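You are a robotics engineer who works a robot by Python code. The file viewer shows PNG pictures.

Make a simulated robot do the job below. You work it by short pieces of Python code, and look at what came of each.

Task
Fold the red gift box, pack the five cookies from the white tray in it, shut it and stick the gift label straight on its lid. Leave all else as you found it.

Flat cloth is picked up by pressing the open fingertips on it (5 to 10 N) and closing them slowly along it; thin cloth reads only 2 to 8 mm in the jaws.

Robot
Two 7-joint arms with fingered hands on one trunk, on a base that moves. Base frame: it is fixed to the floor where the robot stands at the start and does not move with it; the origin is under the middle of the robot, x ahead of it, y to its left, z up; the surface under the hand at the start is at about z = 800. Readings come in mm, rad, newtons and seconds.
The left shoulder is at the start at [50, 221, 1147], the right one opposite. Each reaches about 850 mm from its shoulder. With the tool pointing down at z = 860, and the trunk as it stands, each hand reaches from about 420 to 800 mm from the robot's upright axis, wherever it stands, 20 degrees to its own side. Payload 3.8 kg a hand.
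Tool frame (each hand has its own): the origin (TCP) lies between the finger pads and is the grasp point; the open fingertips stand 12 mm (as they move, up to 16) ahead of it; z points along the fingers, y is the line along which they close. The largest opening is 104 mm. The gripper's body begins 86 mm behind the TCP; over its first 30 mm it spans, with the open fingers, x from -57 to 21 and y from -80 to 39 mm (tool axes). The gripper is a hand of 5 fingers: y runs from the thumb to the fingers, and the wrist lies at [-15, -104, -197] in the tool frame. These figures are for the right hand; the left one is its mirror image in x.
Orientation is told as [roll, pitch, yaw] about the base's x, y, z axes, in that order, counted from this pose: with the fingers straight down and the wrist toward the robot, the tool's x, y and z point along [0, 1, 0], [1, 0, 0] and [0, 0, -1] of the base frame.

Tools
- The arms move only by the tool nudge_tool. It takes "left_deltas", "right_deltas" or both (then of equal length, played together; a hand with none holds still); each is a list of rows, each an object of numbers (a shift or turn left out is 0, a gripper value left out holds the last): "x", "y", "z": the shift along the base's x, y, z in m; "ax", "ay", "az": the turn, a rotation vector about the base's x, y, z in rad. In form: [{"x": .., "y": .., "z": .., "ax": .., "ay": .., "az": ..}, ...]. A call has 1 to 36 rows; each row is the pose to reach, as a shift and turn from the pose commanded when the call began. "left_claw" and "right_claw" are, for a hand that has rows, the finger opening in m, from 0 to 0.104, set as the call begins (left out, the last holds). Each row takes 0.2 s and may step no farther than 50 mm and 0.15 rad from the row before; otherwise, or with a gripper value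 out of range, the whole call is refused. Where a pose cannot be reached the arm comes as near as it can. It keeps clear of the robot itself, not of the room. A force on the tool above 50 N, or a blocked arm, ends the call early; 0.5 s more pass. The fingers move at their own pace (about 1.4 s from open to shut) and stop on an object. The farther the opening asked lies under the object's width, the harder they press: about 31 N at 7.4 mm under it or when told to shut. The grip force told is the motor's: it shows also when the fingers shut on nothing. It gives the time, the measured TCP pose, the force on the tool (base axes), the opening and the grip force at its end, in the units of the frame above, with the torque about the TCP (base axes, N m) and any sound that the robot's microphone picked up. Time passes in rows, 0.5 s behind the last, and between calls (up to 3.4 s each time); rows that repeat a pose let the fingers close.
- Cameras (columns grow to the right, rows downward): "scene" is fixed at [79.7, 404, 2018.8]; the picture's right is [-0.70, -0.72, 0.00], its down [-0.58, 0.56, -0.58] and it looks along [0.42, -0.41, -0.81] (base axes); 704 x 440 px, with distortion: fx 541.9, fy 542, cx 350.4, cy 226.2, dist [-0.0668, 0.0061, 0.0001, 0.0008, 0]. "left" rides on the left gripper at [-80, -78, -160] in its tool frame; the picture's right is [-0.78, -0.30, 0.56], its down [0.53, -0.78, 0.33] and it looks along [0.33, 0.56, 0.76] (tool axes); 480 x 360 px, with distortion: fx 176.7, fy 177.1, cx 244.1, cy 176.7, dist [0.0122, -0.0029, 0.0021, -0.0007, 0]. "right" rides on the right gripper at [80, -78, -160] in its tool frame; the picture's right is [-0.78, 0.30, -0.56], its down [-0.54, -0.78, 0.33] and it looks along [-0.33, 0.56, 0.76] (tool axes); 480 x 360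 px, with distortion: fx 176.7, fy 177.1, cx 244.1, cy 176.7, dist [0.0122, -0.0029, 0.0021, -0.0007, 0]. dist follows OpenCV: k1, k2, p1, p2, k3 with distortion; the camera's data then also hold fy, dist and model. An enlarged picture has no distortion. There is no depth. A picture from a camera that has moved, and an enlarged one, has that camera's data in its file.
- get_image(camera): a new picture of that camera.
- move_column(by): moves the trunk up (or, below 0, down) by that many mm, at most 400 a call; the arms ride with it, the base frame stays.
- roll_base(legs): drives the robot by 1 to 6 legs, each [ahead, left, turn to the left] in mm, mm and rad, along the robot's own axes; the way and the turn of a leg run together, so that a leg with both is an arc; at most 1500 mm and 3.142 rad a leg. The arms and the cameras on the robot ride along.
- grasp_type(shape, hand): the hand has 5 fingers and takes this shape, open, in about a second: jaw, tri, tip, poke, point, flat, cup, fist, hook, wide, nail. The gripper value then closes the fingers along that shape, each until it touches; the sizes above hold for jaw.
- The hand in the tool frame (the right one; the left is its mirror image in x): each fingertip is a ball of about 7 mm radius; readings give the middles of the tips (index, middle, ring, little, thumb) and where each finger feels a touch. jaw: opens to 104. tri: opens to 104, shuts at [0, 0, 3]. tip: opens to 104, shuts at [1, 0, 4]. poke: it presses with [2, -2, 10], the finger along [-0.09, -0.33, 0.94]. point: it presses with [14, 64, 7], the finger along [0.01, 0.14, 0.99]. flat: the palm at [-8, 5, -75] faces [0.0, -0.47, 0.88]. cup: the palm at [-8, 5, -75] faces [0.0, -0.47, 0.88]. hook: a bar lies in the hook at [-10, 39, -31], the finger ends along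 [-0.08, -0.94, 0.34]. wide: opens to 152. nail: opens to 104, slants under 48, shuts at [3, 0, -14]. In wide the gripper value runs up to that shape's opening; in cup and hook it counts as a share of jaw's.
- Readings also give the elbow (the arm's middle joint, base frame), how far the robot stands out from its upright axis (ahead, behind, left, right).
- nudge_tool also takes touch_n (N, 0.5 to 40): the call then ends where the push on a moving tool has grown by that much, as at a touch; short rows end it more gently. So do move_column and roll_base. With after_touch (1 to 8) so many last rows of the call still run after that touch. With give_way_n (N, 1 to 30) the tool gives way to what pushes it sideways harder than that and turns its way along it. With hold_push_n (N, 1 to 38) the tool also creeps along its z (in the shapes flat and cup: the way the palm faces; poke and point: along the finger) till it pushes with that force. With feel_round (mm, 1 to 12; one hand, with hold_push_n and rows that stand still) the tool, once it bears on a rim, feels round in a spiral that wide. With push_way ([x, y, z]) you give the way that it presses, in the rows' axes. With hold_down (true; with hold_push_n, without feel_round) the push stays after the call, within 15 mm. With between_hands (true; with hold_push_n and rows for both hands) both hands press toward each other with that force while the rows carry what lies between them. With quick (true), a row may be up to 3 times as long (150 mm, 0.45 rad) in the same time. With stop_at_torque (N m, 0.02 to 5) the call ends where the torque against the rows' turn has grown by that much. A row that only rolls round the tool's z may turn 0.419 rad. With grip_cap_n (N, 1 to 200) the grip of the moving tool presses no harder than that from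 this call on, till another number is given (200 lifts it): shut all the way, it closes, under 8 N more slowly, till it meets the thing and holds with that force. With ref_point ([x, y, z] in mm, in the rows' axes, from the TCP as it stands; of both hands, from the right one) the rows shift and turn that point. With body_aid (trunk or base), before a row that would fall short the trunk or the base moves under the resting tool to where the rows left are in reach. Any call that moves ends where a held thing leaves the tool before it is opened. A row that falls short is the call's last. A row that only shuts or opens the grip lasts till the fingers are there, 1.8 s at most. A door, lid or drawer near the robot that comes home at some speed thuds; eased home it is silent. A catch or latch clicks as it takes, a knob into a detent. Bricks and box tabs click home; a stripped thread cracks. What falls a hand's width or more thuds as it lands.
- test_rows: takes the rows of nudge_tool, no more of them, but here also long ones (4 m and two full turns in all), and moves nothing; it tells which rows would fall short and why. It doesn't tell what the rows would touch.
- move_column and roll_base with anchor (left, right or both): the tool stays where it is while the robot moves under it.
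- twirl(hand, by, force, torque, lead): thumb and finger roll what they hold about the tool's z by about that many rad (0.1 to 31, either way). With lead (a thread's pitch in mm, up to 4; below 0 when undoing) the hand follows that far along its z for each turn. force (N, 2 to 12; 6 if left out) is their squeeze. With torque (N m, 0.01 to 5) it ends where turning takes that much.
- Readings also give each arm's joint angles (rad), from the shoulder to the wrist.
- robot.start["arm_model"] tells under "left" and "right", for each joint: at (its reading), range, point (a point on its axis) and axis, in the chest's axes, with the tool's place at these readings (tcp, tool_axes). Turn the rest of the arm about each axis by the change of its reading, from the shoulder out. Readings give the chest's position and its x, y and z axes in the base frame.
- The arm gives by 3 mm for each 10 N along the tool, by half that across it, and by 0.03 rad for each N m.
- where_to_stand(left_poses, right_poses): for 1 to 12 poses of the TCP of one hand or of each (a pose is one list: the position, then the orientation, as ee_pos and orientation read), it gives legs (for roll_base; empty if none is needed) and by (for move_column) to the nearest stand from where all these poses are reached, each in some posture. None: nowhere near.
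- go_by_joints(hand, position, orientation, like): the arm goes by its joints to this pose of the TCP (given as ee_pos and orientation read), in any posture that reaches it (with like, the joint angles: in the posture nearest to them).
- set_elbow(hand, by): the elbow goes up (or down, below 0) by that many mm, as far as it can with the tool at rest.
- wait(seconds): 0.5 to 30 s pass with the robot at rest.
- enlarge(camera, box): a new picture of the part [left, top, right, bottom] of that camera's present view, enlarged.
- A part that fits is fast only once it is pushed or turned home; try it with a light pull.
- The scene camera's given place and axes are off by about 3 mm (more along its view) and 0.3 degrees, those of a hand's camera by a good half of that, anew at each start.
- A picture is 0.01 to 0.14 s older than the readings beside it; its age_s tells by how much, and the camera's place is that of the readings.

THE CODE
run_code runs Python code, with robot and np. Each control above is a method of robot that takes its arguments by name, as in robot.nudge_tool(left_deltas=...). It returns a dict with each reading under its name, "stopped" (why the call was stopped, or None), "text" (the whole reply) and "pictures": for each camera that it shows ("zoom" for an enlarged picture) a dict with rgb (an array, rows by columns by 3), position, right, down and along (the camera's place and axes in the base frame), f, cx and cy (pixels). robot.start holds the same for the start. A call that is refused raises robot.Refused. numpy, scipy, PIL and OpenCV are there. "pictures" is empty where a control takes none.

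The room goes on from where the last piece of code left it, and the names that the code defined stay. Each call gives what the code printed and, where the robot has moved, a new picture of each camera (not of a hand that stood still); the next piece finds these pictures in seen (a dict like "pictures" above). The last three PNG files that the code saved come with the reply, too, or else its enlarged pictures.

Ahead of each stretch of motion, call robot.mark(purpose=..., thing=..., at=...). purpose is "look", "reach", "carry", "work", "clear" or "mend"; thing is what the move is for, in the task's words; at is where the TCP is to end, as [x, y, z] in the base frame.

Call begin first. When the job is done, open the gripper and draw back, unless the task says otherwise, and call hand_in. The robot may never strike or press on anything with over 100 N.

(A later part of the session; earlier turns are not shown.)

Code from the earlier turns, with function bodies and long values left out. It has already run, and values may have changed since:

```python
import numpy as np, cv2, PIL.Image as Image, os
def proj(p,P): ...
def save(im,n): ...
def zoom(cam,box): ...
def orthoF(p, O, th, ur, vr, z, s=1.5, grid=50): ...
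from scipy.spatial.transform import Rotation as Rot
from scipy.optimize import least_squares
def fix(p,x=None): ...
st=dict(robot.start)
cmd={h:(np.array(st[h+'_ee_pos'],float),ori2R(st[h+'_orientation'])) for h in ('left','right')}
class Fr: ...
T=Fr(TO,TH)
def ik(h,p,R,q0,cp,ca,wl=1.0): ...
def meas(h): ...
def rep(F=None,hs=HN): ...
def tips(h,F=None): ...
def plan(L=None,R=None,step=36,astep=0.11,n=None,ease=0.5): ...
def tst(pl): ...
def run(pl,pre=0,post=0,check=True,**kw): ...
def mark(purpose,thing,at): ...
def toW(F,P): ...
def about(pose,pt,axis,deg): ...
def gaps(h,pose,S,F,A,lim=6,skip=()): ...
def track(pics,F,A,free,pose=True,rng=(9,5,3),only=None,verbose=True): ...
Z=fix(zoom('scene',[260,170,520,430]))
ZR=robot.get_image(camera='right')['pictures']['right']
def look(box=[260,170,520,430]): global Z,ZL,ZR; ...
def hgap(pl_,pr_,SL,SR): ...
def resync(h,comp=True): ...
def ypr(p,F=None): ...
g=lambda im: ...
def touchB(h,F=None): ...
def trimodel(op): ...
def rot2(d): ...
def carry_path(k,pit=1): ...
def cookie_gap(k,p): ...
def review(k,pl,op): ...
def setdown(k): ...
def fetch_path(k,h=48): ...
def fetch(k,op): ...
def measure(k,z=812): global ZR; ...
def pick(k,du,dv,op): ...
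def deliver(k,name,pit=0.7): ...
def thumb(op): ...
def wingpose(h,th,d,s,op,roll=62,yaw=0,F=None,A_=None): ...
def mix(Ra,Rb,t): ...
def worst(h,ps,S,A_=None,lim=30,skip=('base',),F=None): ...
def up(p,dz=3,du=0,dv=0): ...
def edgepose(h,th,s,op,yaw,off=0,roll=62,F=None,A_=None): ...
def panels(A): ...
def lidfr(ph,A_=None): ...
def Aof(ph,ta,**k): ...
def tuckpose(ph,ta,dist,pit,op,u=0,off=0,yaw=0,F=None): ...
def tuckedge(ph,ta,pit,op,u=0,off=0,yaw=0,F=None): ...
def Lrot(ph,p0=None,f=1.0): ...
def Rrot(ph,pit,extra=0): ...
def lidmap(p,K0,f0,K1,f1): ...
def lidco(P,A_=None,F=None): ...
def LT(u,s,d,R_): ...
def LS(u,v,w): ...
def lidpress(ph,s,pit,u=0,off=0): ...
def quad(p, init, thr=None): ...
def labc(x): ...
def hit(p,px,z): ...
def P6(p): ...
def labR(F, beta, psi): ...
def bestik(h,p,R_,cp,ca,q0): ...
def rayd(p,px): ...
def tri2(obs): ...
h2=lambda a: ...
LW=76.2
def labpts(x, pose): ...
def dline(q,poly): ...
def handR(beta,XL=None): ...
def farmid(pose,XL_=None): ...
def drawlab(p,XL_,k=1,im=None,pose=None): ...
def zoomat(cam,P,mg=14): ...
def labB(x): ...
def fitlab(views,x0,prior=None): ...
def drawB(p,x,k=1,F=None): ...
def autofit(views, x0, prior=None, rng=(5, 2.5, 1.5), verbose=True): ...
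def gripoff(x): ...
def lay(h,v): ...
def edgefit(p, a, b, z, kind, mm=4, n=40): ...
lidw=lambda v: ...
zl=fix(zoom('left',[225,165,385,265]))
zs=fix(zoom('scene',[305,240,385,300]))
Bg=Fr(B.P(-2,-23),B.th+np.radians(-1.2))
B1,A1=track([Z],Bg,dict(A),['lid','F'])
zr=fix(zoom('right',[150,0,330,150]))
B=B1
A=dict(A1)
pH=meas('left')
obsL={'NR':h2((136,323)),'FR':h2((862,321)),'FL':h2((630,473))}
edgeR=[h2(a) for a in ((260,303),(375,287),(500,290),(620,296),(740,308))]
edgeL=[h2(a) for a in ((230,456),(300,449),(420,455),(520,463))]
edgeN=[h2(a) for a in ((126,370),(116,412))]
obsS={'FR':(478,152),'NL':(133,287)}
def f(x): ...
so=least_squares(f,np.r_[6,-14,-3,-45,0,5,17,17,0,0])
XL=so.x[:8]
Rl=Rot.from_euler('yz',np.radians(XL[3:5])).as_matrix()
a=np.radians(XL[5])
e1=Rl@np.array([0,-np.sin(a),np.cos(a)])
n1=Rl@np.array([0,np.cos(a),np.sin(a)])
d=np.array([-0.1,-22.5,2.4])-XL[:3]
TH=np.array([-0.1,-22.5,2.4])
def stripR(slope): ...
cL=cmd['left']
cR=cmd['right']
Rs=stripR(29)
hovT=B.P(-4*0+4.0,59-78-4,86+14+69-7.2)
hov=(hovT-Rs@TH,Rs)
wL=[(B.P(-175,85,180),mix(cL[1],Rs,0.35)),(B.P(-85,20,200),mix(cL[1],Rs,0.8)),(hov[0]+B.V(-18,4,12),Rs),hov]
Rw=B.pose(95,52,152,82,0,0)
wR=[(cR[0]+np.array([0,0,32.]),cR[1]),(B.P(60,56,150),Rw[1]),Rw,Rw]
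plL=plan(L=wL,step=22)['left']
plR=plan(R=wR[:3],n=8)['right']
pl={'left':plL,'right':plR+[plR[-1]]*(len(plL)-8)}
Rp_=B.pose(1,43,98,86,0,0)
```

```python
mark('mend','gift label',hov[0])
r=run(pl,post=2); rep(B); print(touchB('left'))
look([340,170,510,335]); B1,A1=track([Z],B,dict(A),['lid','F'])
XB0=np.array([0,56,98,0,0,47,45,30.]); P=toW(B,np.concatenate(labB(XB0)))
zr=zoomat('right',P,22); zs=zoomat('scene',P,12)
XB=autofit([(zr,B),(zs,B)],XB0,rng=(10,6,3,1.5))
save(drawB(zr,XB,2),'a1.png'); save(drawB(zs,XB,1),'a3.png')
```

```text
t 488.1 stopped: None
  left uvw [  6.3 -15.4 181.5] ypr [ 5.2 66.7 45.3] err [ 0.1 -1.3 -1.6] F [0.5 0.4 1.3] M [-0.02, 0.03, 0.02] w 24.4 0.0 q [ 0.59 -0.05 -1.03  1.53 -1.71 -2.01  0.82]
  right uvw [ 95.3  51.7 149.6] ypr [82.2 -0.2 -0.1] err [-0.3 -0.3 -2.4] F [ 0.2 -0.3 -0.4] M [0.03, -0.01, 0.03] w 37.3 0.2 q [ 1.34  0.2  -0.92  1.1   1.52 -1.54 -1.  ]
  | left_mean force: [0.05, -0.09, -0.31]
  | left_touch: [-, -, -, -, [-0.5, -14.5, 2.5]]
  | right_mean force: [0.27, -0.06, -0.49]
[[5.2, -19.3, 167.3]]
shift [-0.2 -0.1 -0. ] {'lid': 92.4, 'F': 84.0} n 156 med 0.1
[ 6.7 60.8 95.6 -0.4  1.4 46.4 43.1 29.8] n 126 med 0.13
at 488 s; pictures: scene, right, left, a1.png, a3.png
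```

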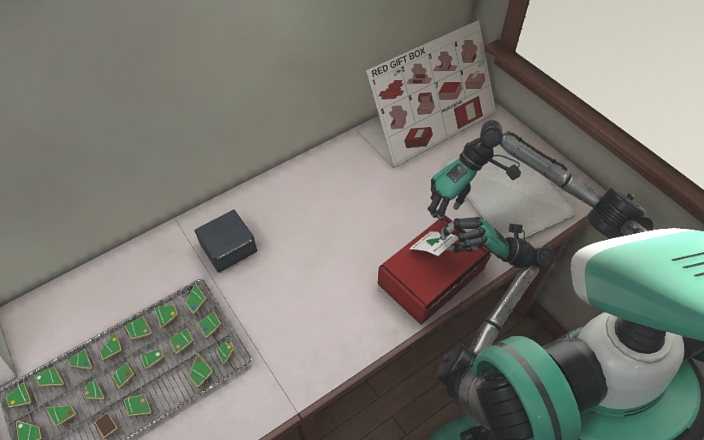

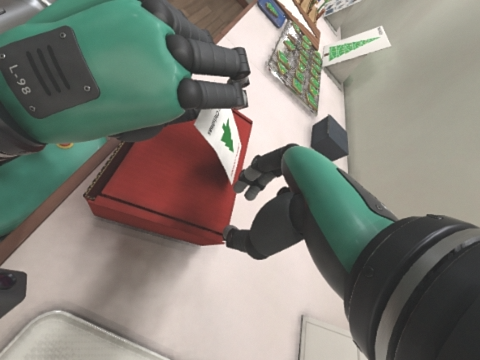

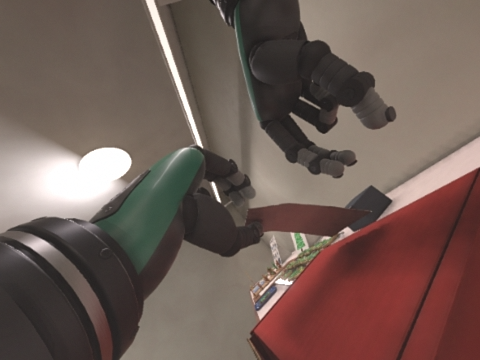

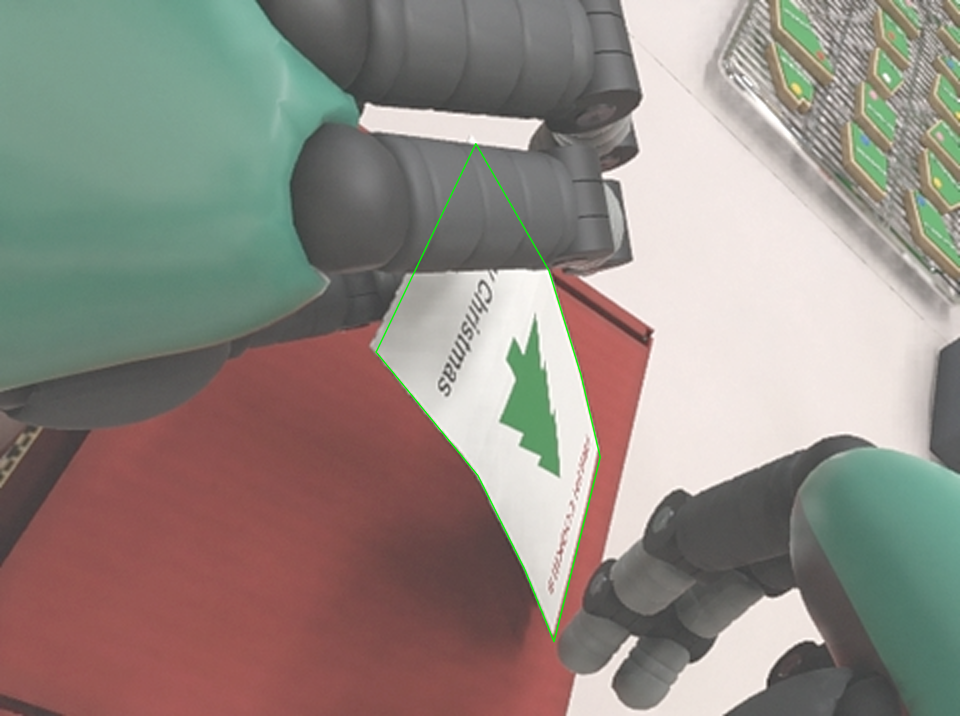

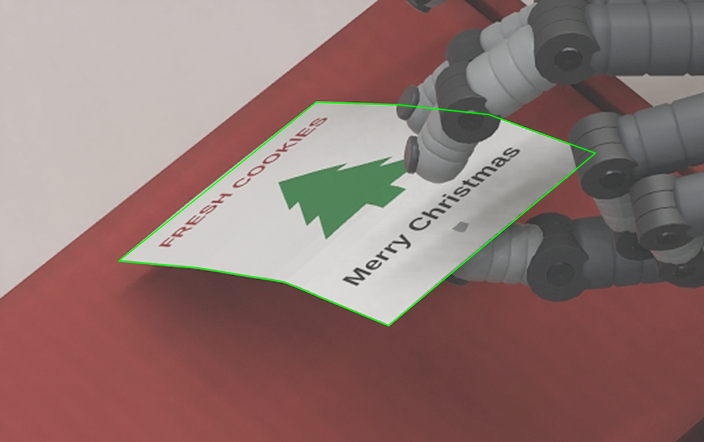

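```python
h0,v0=gripoff(XB); print(h0,v0)
c=cmd['left']; pv=B.P(*XB[:3]); q=about(c,pv,B.ev,1.3); q=about(q,pv,(0,0,1),0.2); base0=(q[0]+B.V(-6.5,-1.0,86.3-XB[2]),q[1])
Lp,Rp=labpts(XL,q); Lp0,Rp0=labpts(XL,c); print('roll change',np.degrees(((Rp[-1]-Lp[-1])[2]-(Rp0[-1]-Lp0[-1])[2])/LW))
wL=[up(base0,dz=4),lay(h0+2.5,v0-3),lay(85,61),lay(90.5,52.5),lay(95.5,42),lay(99,32)]
pl=plan(L=wL,step=7,ease=0.4); print(len(pl['left']),tst(pl))
mark('mend','gift label',wL[-1][0])
r=run(pl); rep(B,['left']); print(touchB('left'))
XB0=np.array([0,59,86.5,0,0,8,20,30.]); P=toW(B,np.concatenate(labB(XB0)))
zr=zoomat('right',P); zs=zoomat('scene',P,10)
XB=autofit([(zr,B),(zs,B)],XB0,rng=(8,4,2,1.5))
zsb=zoomat('scene',toW(B,panels(A)['lid']),6); zrb=zoomat('right',toW(B,panels(A)['lid']),8)
for nm,p in (('scene',zsb),('right',zrb)): print(nm,'back',edgefit(p,(-95,78),(45,78),86.5,'g',mm=7),'label far',edgefit(p,(-32,59),(31,59),86.3,'g',mm=6))
save(drawB(zs,XB,1),'a3.png'); save(g(orthoF(zsb,B.P(0,0),B.th,(-130,130),(-100,95),886,s=3.5,grid=25)),'a1.png')
```

```text
79.10331990579903 68.06704999649963
roll change -1.29988846212583
9 every row is in reach
t 490.7 stopped: None
  left uvw [  2.4 -36.2 138.2] ypr [ 3.1 66.8 48.1] err [ 0.2 -1.6  0.5] F [ 0.5 -0.2 -0.6] M [-0.01, -0.01, 0.01] w 24.3 0.1 q [ 0.47 -0.07 -1.02  1.47 -1.78 -2.01  0.92]
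  | left_touch: [-, -, -, -, [-1.8, -14.7, 2.8]]
[[1.6, -39.1, 123.4]]
[-1.1 58.1 84.5  0.7 -0.1 14.8 21.6 27. ] n 112 med 0.13
scene back (np.float64(-0.7), np.float64(-0.03), 40, 0.01) label far (np.float64(-0.6), np.float64(0.61), 40, 0.02)
right back (np.float64(-2.8), np.float64(0.3), 37, 0.05) label far (np.float64(-2.3), np.float64(0.8), 40, 0.03)
at 491 s; pictures: scene, left, a3.png, a1.png
```

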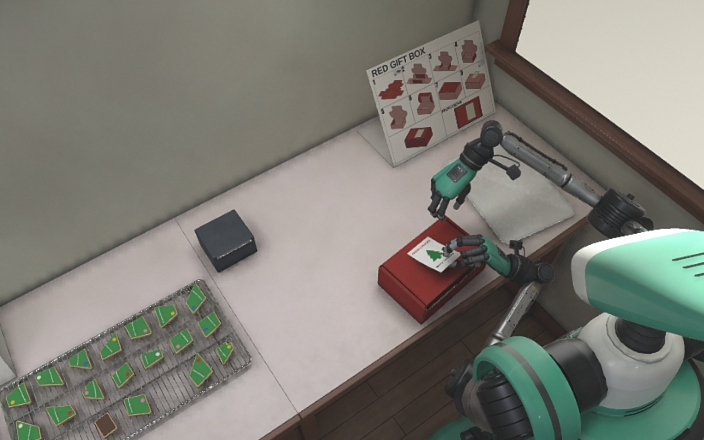

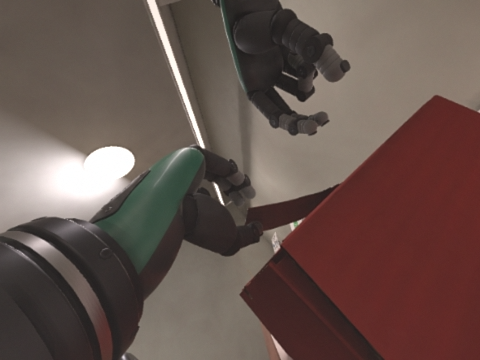

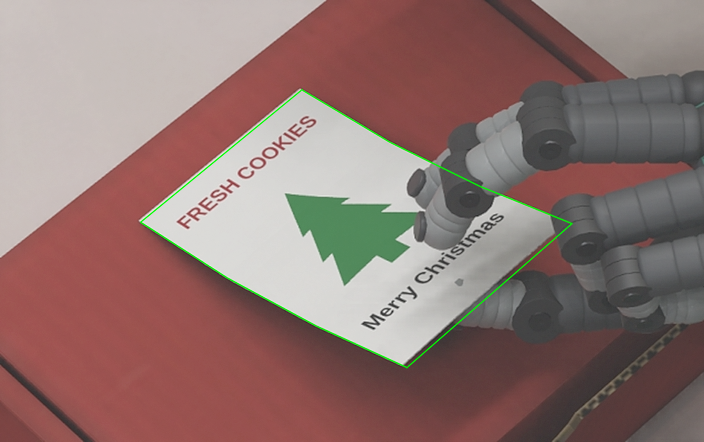

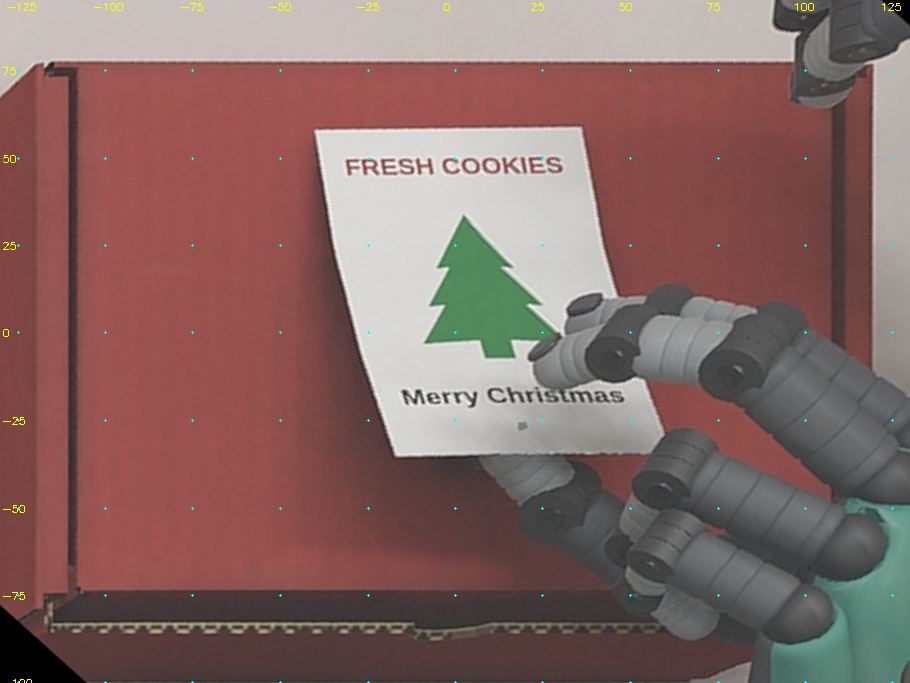

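```python
h1,v1=gripoff(XB); print(h1,v1)
c=cmd['left']; pv=B.P(-1.3,58.3,86); q=about(c,pv,(0,0,1),-0.6); tg=(q[0]+B.V(1.3,1.3-(100.7-h1),27-v1),q[1])
Rp_=B.pose(1,41,110,86,0,1.2)
pl=plan(L=[tg],R=[(B.P(45,46,138),mix(cmd['right'][1],Rp_[1],0.6)),Rp_],step=20); print(len(pl['left']),min(hgap(a,b,trimodel(24),trimodel(36)) for a,b in zip(pl['left'],pl['right'])),gaps('left',tg,trimodel(24),B,A,lim=20))
mark('work','gift label',Rp_[0])
r=run(pl); rep(B); print(tips('right')[[0,1,4]])
zsb=zoomat('scene',toW(B,panels(A)['lid']),6); zrb=zoomat('right',toW(B,panels(A)['lid']),8)
print('right: back',edgefit(zrb,(40,78),(100,78),86.5,'g',mm=6),'label far',edgefit(zrb,(-20,59),(8,59),86.3,'g',mm=5,n=20))
save(g(orthoF(zsb,B.P(0,0),B.th,(-130,130),(-100,95),886,s=3.5,grid=25)),'a1.png'); save(g(orthoF(zrb,B.P(0,0),B.th,(-130,130),(-100,95),886,s=3.5,grid=25)),'a2.png')
```

```text
98.04830279757321 36.77778419129685
7 (44.8, 'i1', 't2') {'lid': ('t1', 13.8), 'tuck': ('t2', 14.9), 'F': ('t2', 11.1)}
t 492.6 stopped: None
  left uvw [  2.9 -37.7 126.8] ypr [ 2.6 66.8 48. ] err [ 0.1 -1.8 -1.2] F [-0.1  0.6 -0.7] M [-0.01, 0.02, 0.03] w 24.3 0.0 q [ 0.46 -0.07 -1.03  1.45 -1.78 -2.02  0.95]
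  right uvw [  3.8  40.2 108.2] ypr [86.3 -0.2  1.4] err [-0.9 -2.8 -1.8] F [0.2 0.4 0.5] M [-0.04, 0.01, 0.0] w 37.3 0.0 q [ 1.3   0.04 -1.01  1.07  1.48 -1.45 -0.96]
  | left_touch: [-, -, -, -, [-1.2, -15.3, 2.9]]
[[-21.5  33.1 104.6]
 [-20.6  50.7 104.4]
 [ 29.8  38.2 106.1]]
right: back (np.float64(-2.3), np.float64(0.2), 40, 0.03) label far (np.float64(-0.4), np.float64(0.52), 20, 0.05)
at 493 s; pictures: scene, right, left, a1.png, a2.png
```

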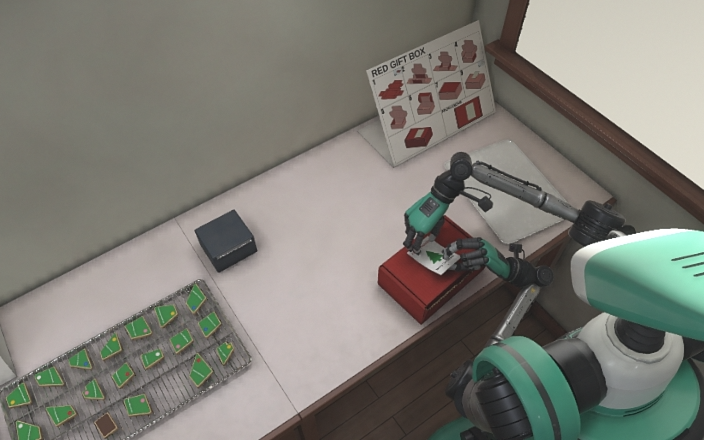

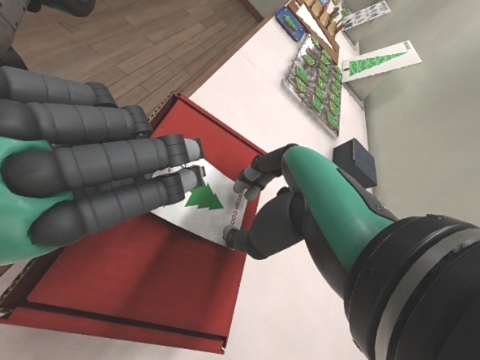

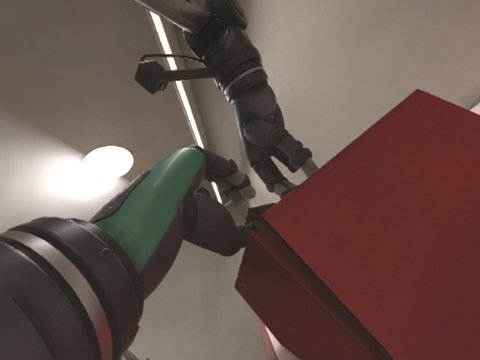

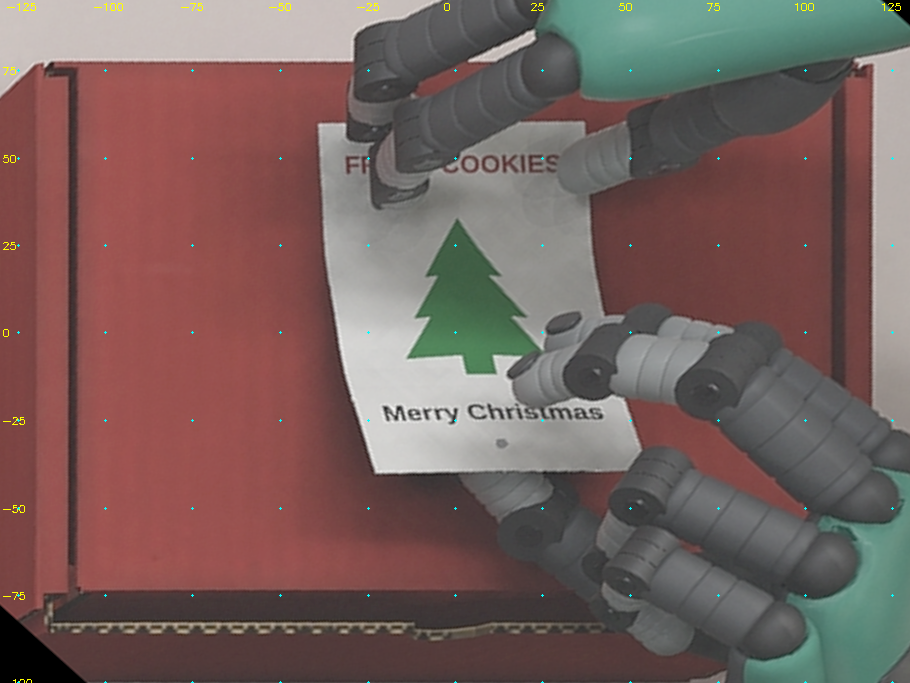

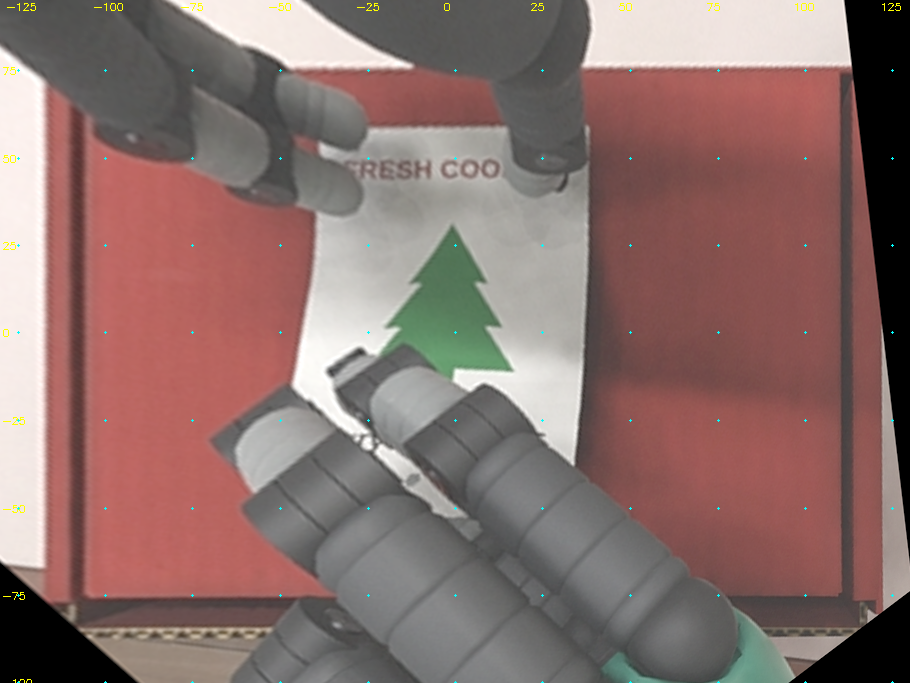

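```python
c=cmd['right']; tg=(c[0]+B.V(-3.5,-0.5,-15),c[1])
mark('work','gift label',tg[0])
r=run(plan(R=[(c[0]+B.V(-3.5,-0.5,-5),c[1]),tg],n=5,ease=0),touch_n=2.5); rep(B,['right'])
r=run({'right':[cmd['right']]*14},hold_push_n=15,hold_down=True,push_way=[0,0,-1],check=False); rep(B); print(touchB('right'),touchB('left'))
XB0=np.array([-1,59.5,86.5,0.3,0,-2,19,33.]); P=toW(B,np.concatenate(labB(XB0)))
zs=zoomat('scene',P,10); zr=zoomat('right',P)
XB=autofit([(zr,B),(zs,B)],XB0,rng=(5,3,1.5)); save(drawB(zs,XB,1),'a3.png')
zsb=zoomat('scene',toW(B,panels(A)['lid']),6); save(g(orthoF(zsb,B.P(0,0),B.th,(-130,130),(-100,95),886,s=3.5,grid=25)),'a1.png')
```

```text
t 494.1 stopped: stopped in row 5 (right hand): the force on the tool changed by as much as was asked; the commanded pose now lies on the row's line, as far along as the tool got
  right uvw [ -0.2  39.8 100. ] ypr [86.3 -0.2  1.4] err [0. 0. 0.] F [ 0.  -0.2 -0.5] M [0.05, 0.01, 0.0] w 37.7 0.0 q [ 1.29  0.04 -1.02  1.06  1.47 -1.44 -0.97]
  | left_touch: [-, -, -, -, [0.1, -14.5, 3.3]]
t 497.4 stopped: None
  left uvw [  3.5 -39.2 127. ] ypr [ 2.5 67.  48.2] err [-1.5 -2.3 -1. ] F [ 0.7 -0.2 -0.2] M [0.01, 0.03, -0.01] w 21.8 0.1 q [ 0.46 -0.07 -1.03  1.45 -1.78 -2.02  0.95]
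  right uvw [-1.  40.3 98.4] ypr [86.4  0.1  0.9] err [-0.1 -0.1  4.7] F [ 1.6 -1.7 15.2] M [0.04, -0.03, 0.0] w 37.1 0.1 q [ 1.28  0.03 -1.01  1.05  1.47 -1.43 -0.98]
  | left_mean force: [0.3, 0.01, -0.16]
  | right_mean force: [-0.48, -1.83, 13.88]
  | right_touch: [[8.3, 27.3, 12.2], [-12.9, 22.7, 11.3], -, -, [4.1, -29.2, 11.9]]
[[-28.8, 33.5, 86.4], [-22.9, 54.4, 86.9], [27.9, 34.1, 86.5]] []
[ 0.3 60.1 82.1 -0.   0.1  0.9 20.2 33.1] n 59 med 0.08
at 497 s; pictures: scene, right, a3.png, a1.png
```

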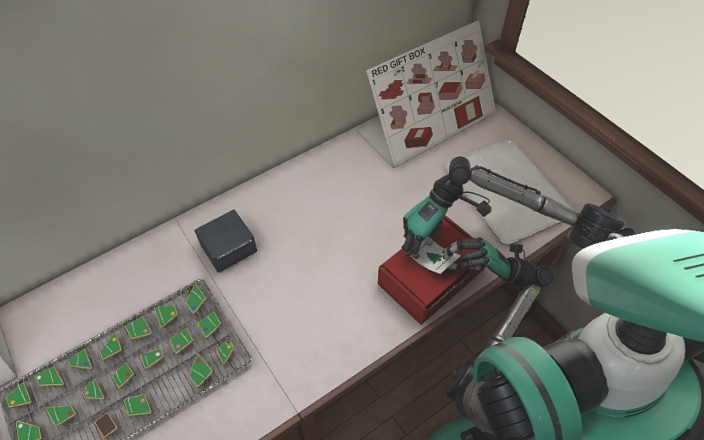

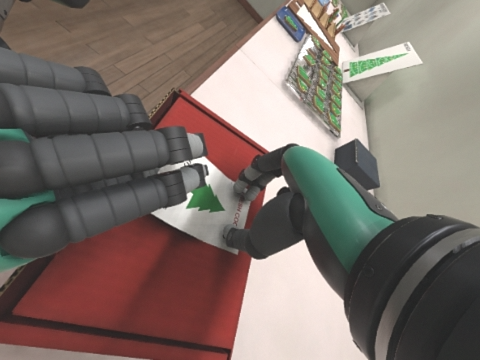

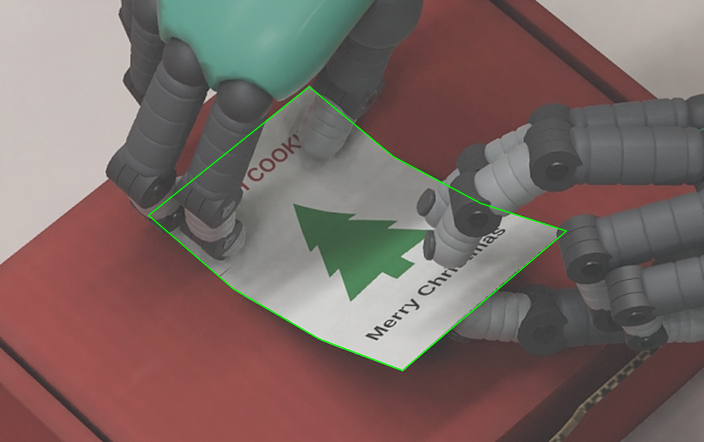

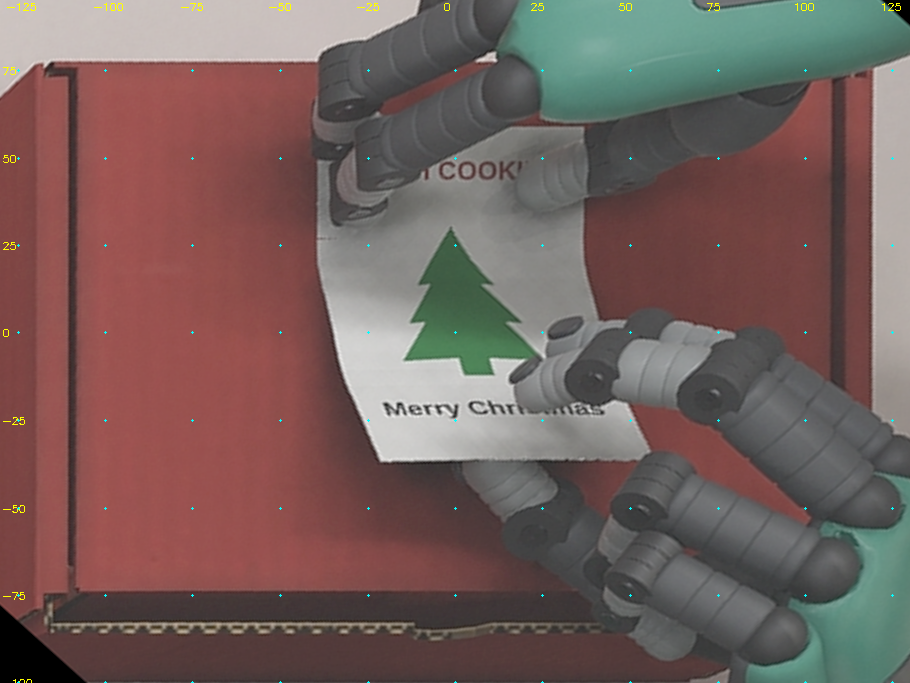

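```python
c=cmd['left']; tg=(c[0]+B.V(6,-24,0),c[1]); pl=plan(L=[tg],n=8,ease=0); print(tst(pl),worst('left',pl['left'],trimodel(24)))
mark('clear','gift label',tg[0])
r=run(pl,touch_n=3); rep(B); print(touchB('right'),touchB('left'))
zs=zoomat('scene',P,10); save(g(zs['rgb']),'a3.png')
zsb=zoomat('scene',toW(B,panels(A)['lid']),6); save(g(orthoF(zsb,B.P(0,0),B.th,(-130,130),(-100,95),885,s=3.5,grid=25)),'a1.png')
```

```text
every row is in reach {'lid': ('t1', 13.9, 0), 'F': ('t1', 9.0, 7), 'tuck': ('t1', 14.3, 3)}
t 500.1 stopped: None
  left uvw [  9.1 -61.7 125.8] ypr [ 2.5 67.  48.2] err [ 0.  -2.  -2.2] F [-0.5 -0.6  0.9] M [0.01, 0.01, -0.02] w 21.8 0.1 q [ 0.41 -0.11 -1.03  1.46 -1.85 -2.02  0.94]
  right uvw [-1.3 40.3 98.4] ypr [86.3  0.2  0.8] err [-0.   0.2  4.7] F [ 2.1 -2.7 13.8] M [0.13, -0.11, -0.01] w 37.0 0.1 q [ 1.28  0.03 -1.01  1.06  1.47 -1.43 -0.98]
  | right_touch: [[8.6, 26.4, 11.9], [-12.9, 22.9, 10.6], -, -, [3.6, -29.9, 11.8]]
[[-28.2, 33.3, 86.7], [-23.4, 54.5, 87.7], [28.3, 34.6, 86.5]] []
at 500 s; pictures: scene, left, a3.png, a1.png
```

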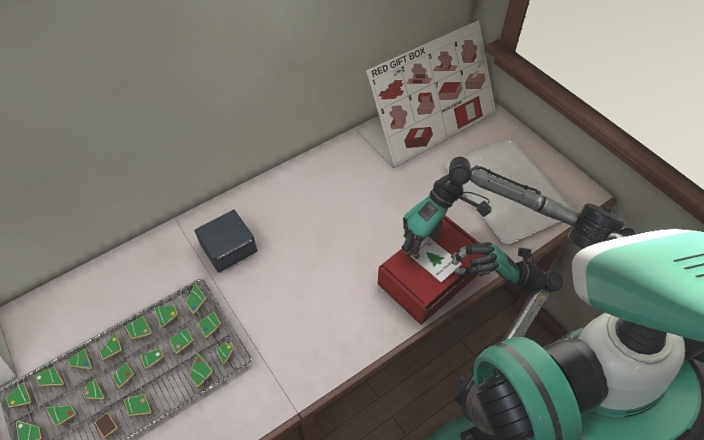

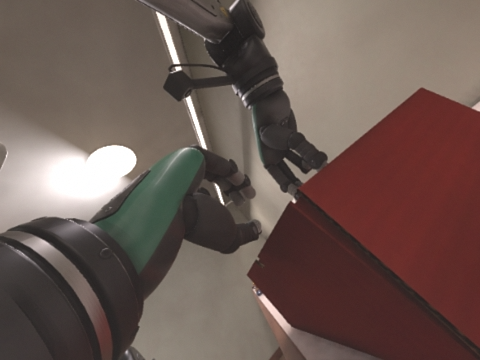

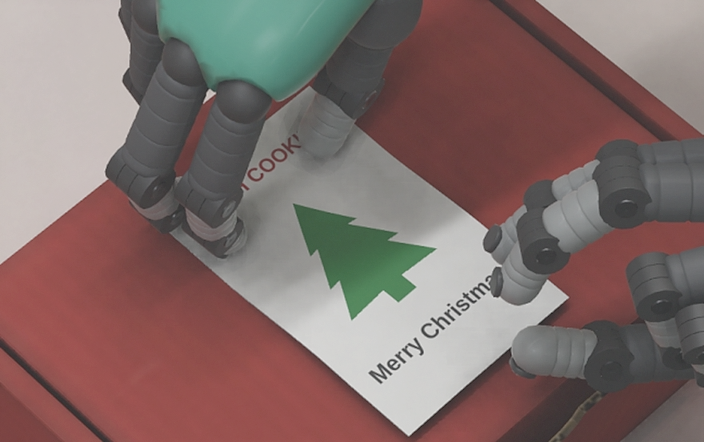

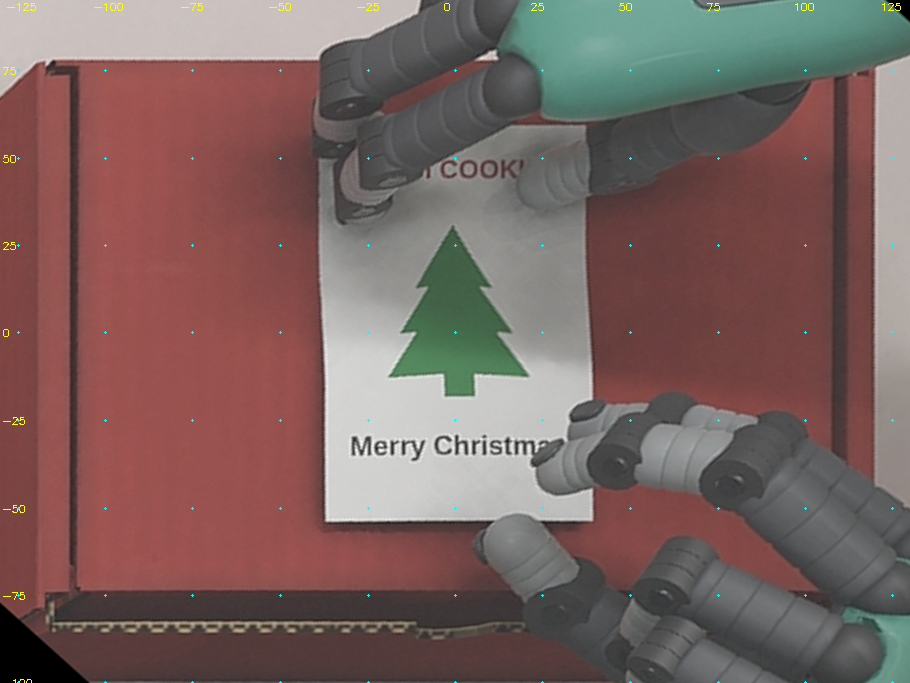

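```python
resync('right'); cL=cmd['left']; cR=cmd['right']; Rq=B.R(-8,58,0)
wL=[(cL[0]+B.V(-8,-12,22),mix(cL[1],Rq,0.1)),(B.P(-85,-45,158),mix(cL[1],Rq,0.5)),(B.P(-170,30,152),mix(cL[1],Rq,0.85)),(B.P(-245,125,145),Rq)]
plL=plan(L=wL,step=30)['left']; n=len(plL)
mR=meas('right'); Rr=B.R(86,0,0.3)
plR=plan(R=[(mR[0]+B.V(0,0,14),mR[1]),(B.P(-0.5,18,116),Rr),(B.P(-0.5,1.5,108),Rr)],n=7)['right']
pl={'left':plL,'right':[cR]*(n-7)+plR}
print(n,tst(pl),worst('left',plL,trimodel(24)),min(hgap(a,b,trimodel(24),trimodel(36)) for a,b in zip(pl['left'],pl['right'])))
mark('work','gift label',plR[-1][0])
r=run(pl); rep(B); print(tips('right')[[0,1,4]])
zsb=zoomat('scene',toW(B,panels(A)['lid']),6); zrb=zoomat('right',toW(B,panels(A)['lid']),8); save(g(orthoF(zsb,B.P(0,0),B.th,(-130,130),(-100,95),885,s=3.5,grid=25)),'a1.png'); save(cv2.resize(g(zrb['rgb']),None,fx=2,fy=2),'a2.png')
```

```text
15 every row is in reach {'F': ('t1', 25.0, 0)} (62.4, 'i0', 'i4')
t 504.3 stopped: None
  left uvw [-244.   123.5  142.6] ypr [-7.3 57.7 -0.3] err [-1.6 -0.9 -2.4] F [0.1 0.8 0. ] M [-0.01, 0.02, -0.03] w 21.8 0.0 q [-0.44  1.61 -0.11  2.21 -0.84 -1.12  2.25]
  right uvw [  0.6   2.6 102.8] ypr [85.6 -0.3  0.6] err [ 1.  -1.1 -5.2] F [0.3 0.  0.2] M [0.04, 0.0, 0.0] w 37.0 0.0 q [ 1.21  0.15 -1.01  1.34  1.44 -1.44 -0.83]
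[[-25.2  -4.4  98.9]
 [-23.6  13.4  99.2]
 [ 27.4   0.4 100.2]]
at 504 s; pictures: scene, right, left, a1.png, a2.png
```

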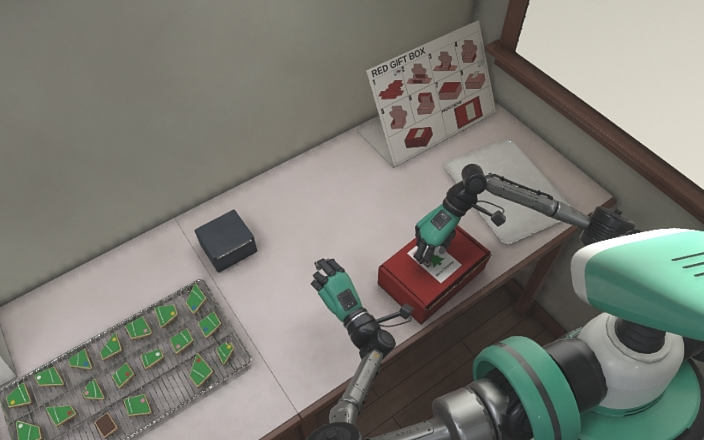

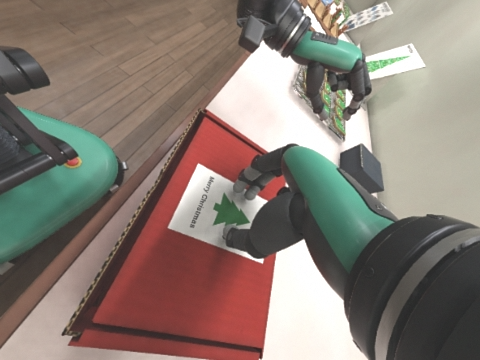

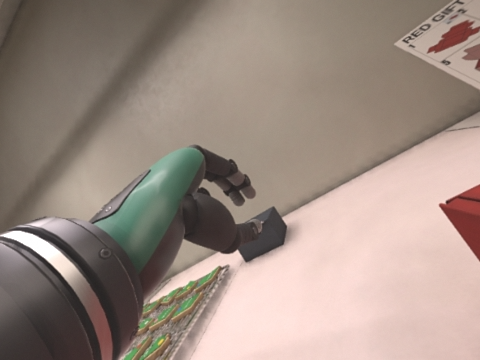

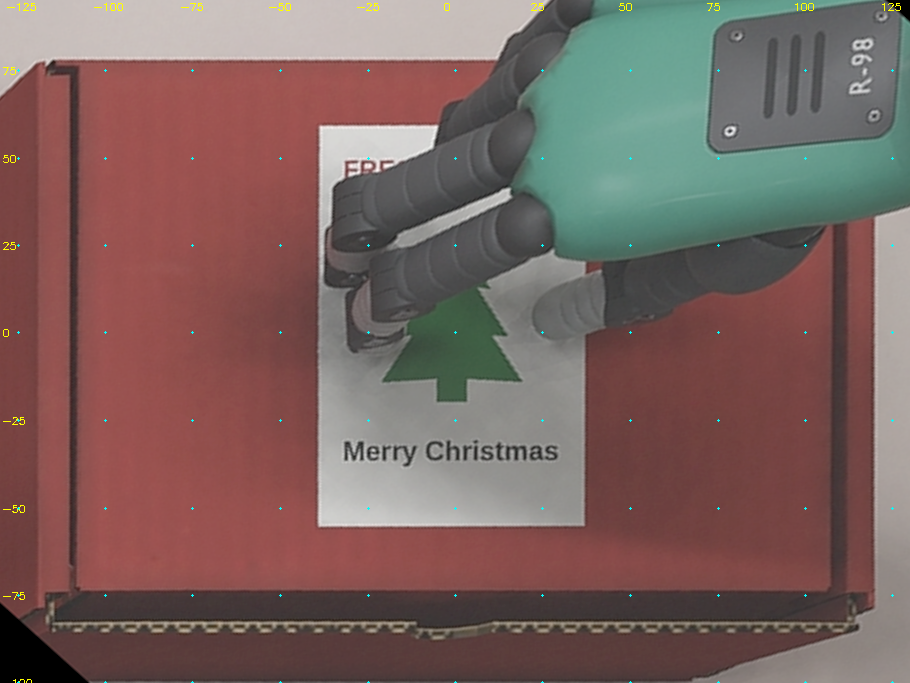

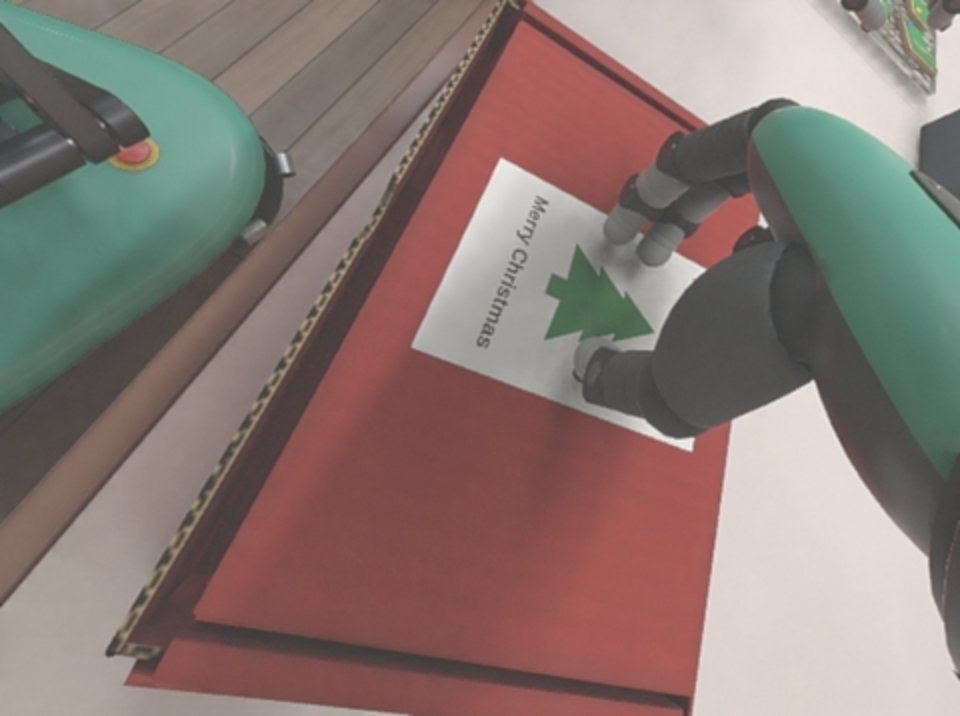

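```python
c=cmd['right']; tg=(c[0]+B.V(-1,0,-9),c[1])
mark('work','gift label',tg[0])
r=run(plan(R=[tg],n=3,ease=0),touch_n=3); rep(B,['right'])
r=run({'right':[cmd['right']]*11},hold_push_n=14,push_way=[0,0,-1],check=False); rep(B,['right']); print(touchB('right'))
mR=meas('right')
pl=plan(R=[(mR[0]+B.V(0,-2,14),mR[1]),(B.P(-0.5,-22,113),Rr),(B.P(-0.5,-36.5,105),Rr)],n=5)
mark('work','gift label',B.P(-0.5,-36.5,94)); r=run(pl); rep(B,['right']); print(tips('right')[[0,1,4]])
```

```text
t 505.7 stopped: stopped in row 3 (right hand): the force on the tool changed by as much as was asked; the commanded pose now lies on the row's line, as far along as the tool got
  right uvw [-1.   0.6 97.8] ypr [85.8 -0.3  0.7] err [0. 0. 0.] F [1.2 0.3 1.7] M [0.05, -0.01, 0.01] w 37.1 0.0 q [ 1.2   0.15 -1.02  1.34  1.44 -1.43 -0.84]
  | right_touch: [-, [-13.3, 23.0, 11.8], -, -, -]
t 508.4 stopped: None
  right uvw [-0.8  1.2 96.6] ypr [85.5 -0.2  0.4] err [ 0.3 -0.2  4. ] F [ 0.6  0.  13.7] M [-0.03, -0.06, -0.04] w 35.7 0.0 q [ 1.2   0.15 -1.02  1.34  1.43 -1.42 -0.84]
  | left_mean force: [-0.05, 0.08, -0.03]
  | right_mean force: [0.43, 0.25, 12.47]
  | right_touch: [-, [-13.1, 22.3, 10.8], -, -, [3.9, -28.6, 12.1]]
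[[-22.0, 15.9, 85.6], [27.5, -5.0, 84.6]]
t 509.8 stopped: None
  right uvw [ -1.1 -35.2 100.9] ypr [86.1  0.2  0.3] err [ 1.3  0.5 -4.1] F [-0.9  0.2  0.1] M [0.0, 0.03, -0.01] w 36.4 0.1 q [ 1.14  0.24 -1.01  1.54  1.42 -1.43 -0.75]
[[-26.8 -42.4  97.2]
 [-25.3 -24.6  97.5]
 [ 25.7 -37.2  98. ]]
at 510 s; pictures: scene, right
```

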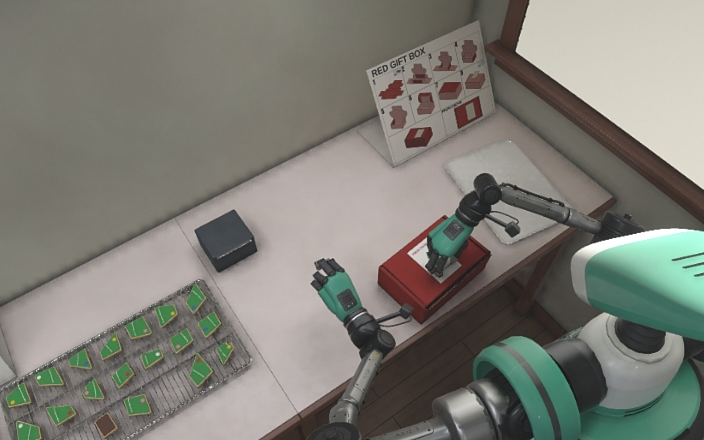

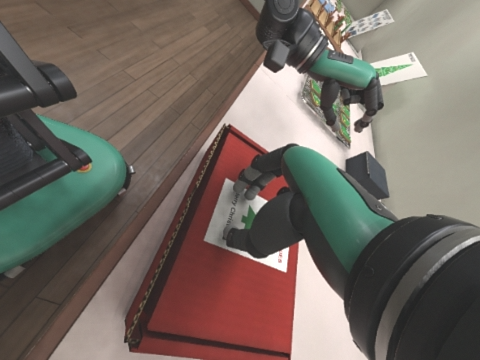

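```python
c=cmd['right']; tg=(c[0]+B.V(0,-1,-9),c[1])
r=run(plan(R=[tg],n=3,ease=0),touch_n=3); rep(B,['right'])
r=run({'right':[cmd['right']]*11},hold_push_n=14,push_way=[0,0,-1],check=False); rep(B,['right']); print(touchB('right'))
look([340,170,510,335]); B1,A1=track([Z],B,dict(A),['K','lid','F']); save(g(Z['rgb']),'a1.png')
```

```text
t 511.1 stopped: stopped in row 3 (right hand): the force on the tool changed by as much as was asked; the commanded pose now lies on the row's line, as far along as the tool got
  right uvw [ -0.4 -35.9  97.9] ypr [86.2  0.2  0.3] err [0. 0. 0.] F [0.6 0.4 0.1] M [-0.01, 0.03, -0.01] w 36.1 0.0 q [ 1.13  0.24 -1.01  1.54  1.42 -1.43 -0.75]
t 513.8 stopped: None
  right uvw [ -1.9 -35.7  95.1] ypr [86.2  0.1 -0.1] err [-0.2 -0.   4.8] F [-0.8 -1.  16.5] M [-0.04, -0.02, 0.02] w 33.1 0.0 q [ 1.13  0.24 -1.01  1.54  1.41 -1.42 -0.76]
  | left_mean force: [0.17, -0.16, 0.0]
  | right_mean force: [-0.21, 0.17, 12.66]
  | right_touch: [-, [-12.7, 24.0, 12.1], -, -, [4.0, -29.9, 14.0]]
[[-25.0, -21.4, 83.0], [27.7, -41.7, 81.1]]
shift [-0.3 -0.   0. ] {'K': 89.8, 'lid': 94.0, 'F': 84.1} n 160 med 0.14
at 514 s; pictures: scene, right, a1.png
```

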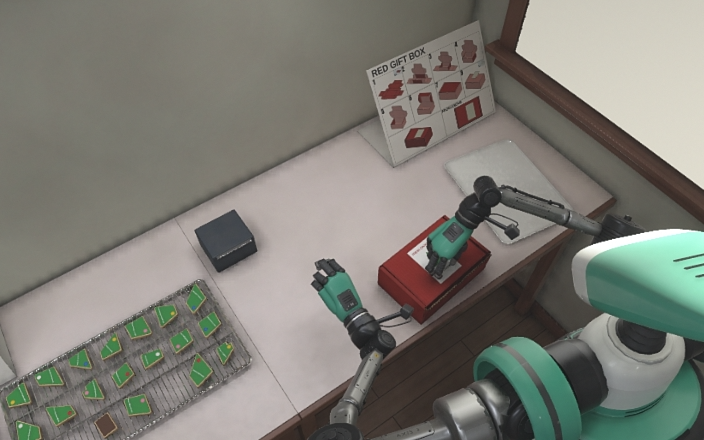

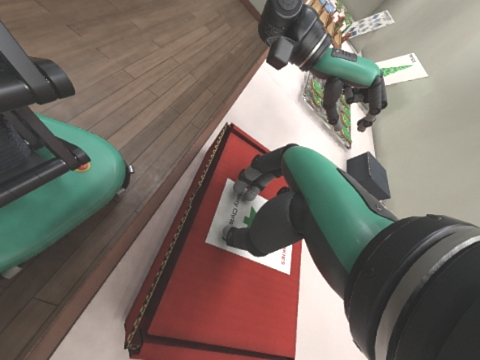

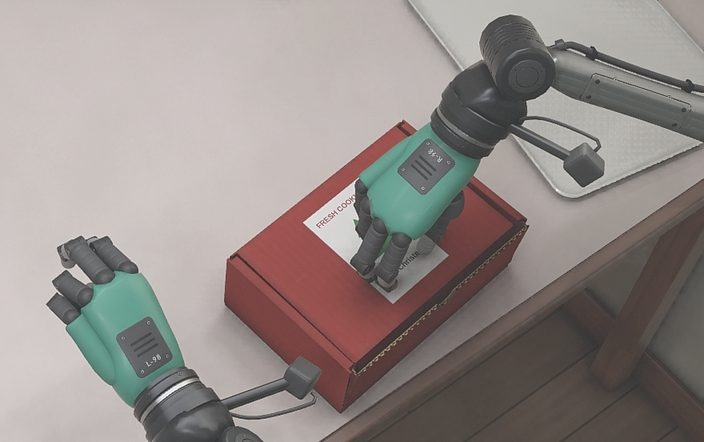

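```python
mR=meas('right'); endR=B.pose(190,10,215,45,8,0)
mark('clear','gift box',endR[0])
r=run(plan(R=[(mR[0]+B.V(0,0,30),mR[1])],n=2,ease=0))
cL=cmd['left']
pl=plan(R=[(B.P(50,-28,180),mix(mR[1],endR[1],0.3)),endR],L=[(cL[0]+B.V(-15,10,35),cL[1])],step=36)
r=run(pl,right_claw=0.08,left_claw=0.08); rep(B); print(st['stands out'])
look([340,170,510,335]); B1,A1=track([Z],B,dict(A),['K','lid','F']); track([Z,ZR],B,dict(A),['K','lid','F'])
zsb=zoomat('scene',toW(B,panels(A)['lid']),14); zrb=zoomat('right',np.concatenate([toW(B,panels(A)[k]) for k in ('lid','Sl','Sr','F')]),8)
print('back',edgefit(zsb,(-95,78),(95,78),86.5,'g',mm=6),'far',edgefit(zsb,(-33,59),(31,59),lidw,'g',mm=5),'near',edgefit(zsb,(-33,-56),(31,-56),lidw,'g',mm=5),'front',edgefit(zsb,(-100,-73),(100,-73),81.5,'r',mm=5))
print('left',edgefit(zsb,(-38,-50),(-38,54),lidw,'g',mm=5),'right',edgefit(zsb,(38,-50),(38,54),lidw,'g',mm=5),'lid left',edgefit(zsb,(-108,-60),(-108,65),lidw,'r',mm=3))
save(g(orthoF(zsb,B.P(0,0),B.th,(-135,135),(-100,95),884,s=3.5,grid=0)),'a1.png'); save(cv2.resize(g(zrb['rgb']),None,fx=2,fy=2),'a2.png'); save(g(Z['rgb']),'a3.png')
print([T.inv(B1.P(a,b))[:2].round() for a,b in((118,-77),(-118,-77))])
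```

```text
t 516.8 stopped: None
  left uvw [-258.7  134.8  178.4] ypr [-7.2 57.7 -0.3] err [-0.3 -1.3 -1.6] F [0.2 0.3 0. ] M [0.04, 0.02, 0.0] w 80.6 0.0 q [-0.2   1.89 -0.35  2.25 -0.71 -1.18  2.43]
  right uvw [191.3   9.6 211.3] ypr [45.1  8.   0.5] err [-0.4 -1.3 -3.7] F [0.8 0.5 0.8] M [0.0, 0.02, 0.03] w 79.9 0.0 q [ 1.13  0.62 -0.66  1.69  1.39 -1.38 -0.33]
[607.0, 375.0, 577.0, 455.0]
shift [-0.1  0.1  0. ] {'K': 89.9, 'lid': 94.3, 'F': 83.9} n 180 med 0.11
shift [ 0.3  0.1 -0. ] {'K': 90.1, 'lid': 93.6, 'F': 83.9} n 314 med 0.57
back (np.float64(-0.8), np.float64(-0.01), 40, 0.01) far (np.float64(-0.4), np.float64(0.14), 40, 0.02) near (np.float64(0.7), np.float64(0.14), 40, 0.01) front (np.float64(-0.5), np.float64(-0.02), 40, 0.04)
left (np.float64(1.4), np.float64(0.25), 40, 0.02) right (np.float64(1.2), np.float64(0.26), 40, 0.02) lid left (np.float64(1.9), np.float64(0.75), 34, 0.02)
[array([349.,  39.]), array([115.,  10.])]
at 517 s; pictures: scene, right, left, a1.png, a2.png, a3.png
```

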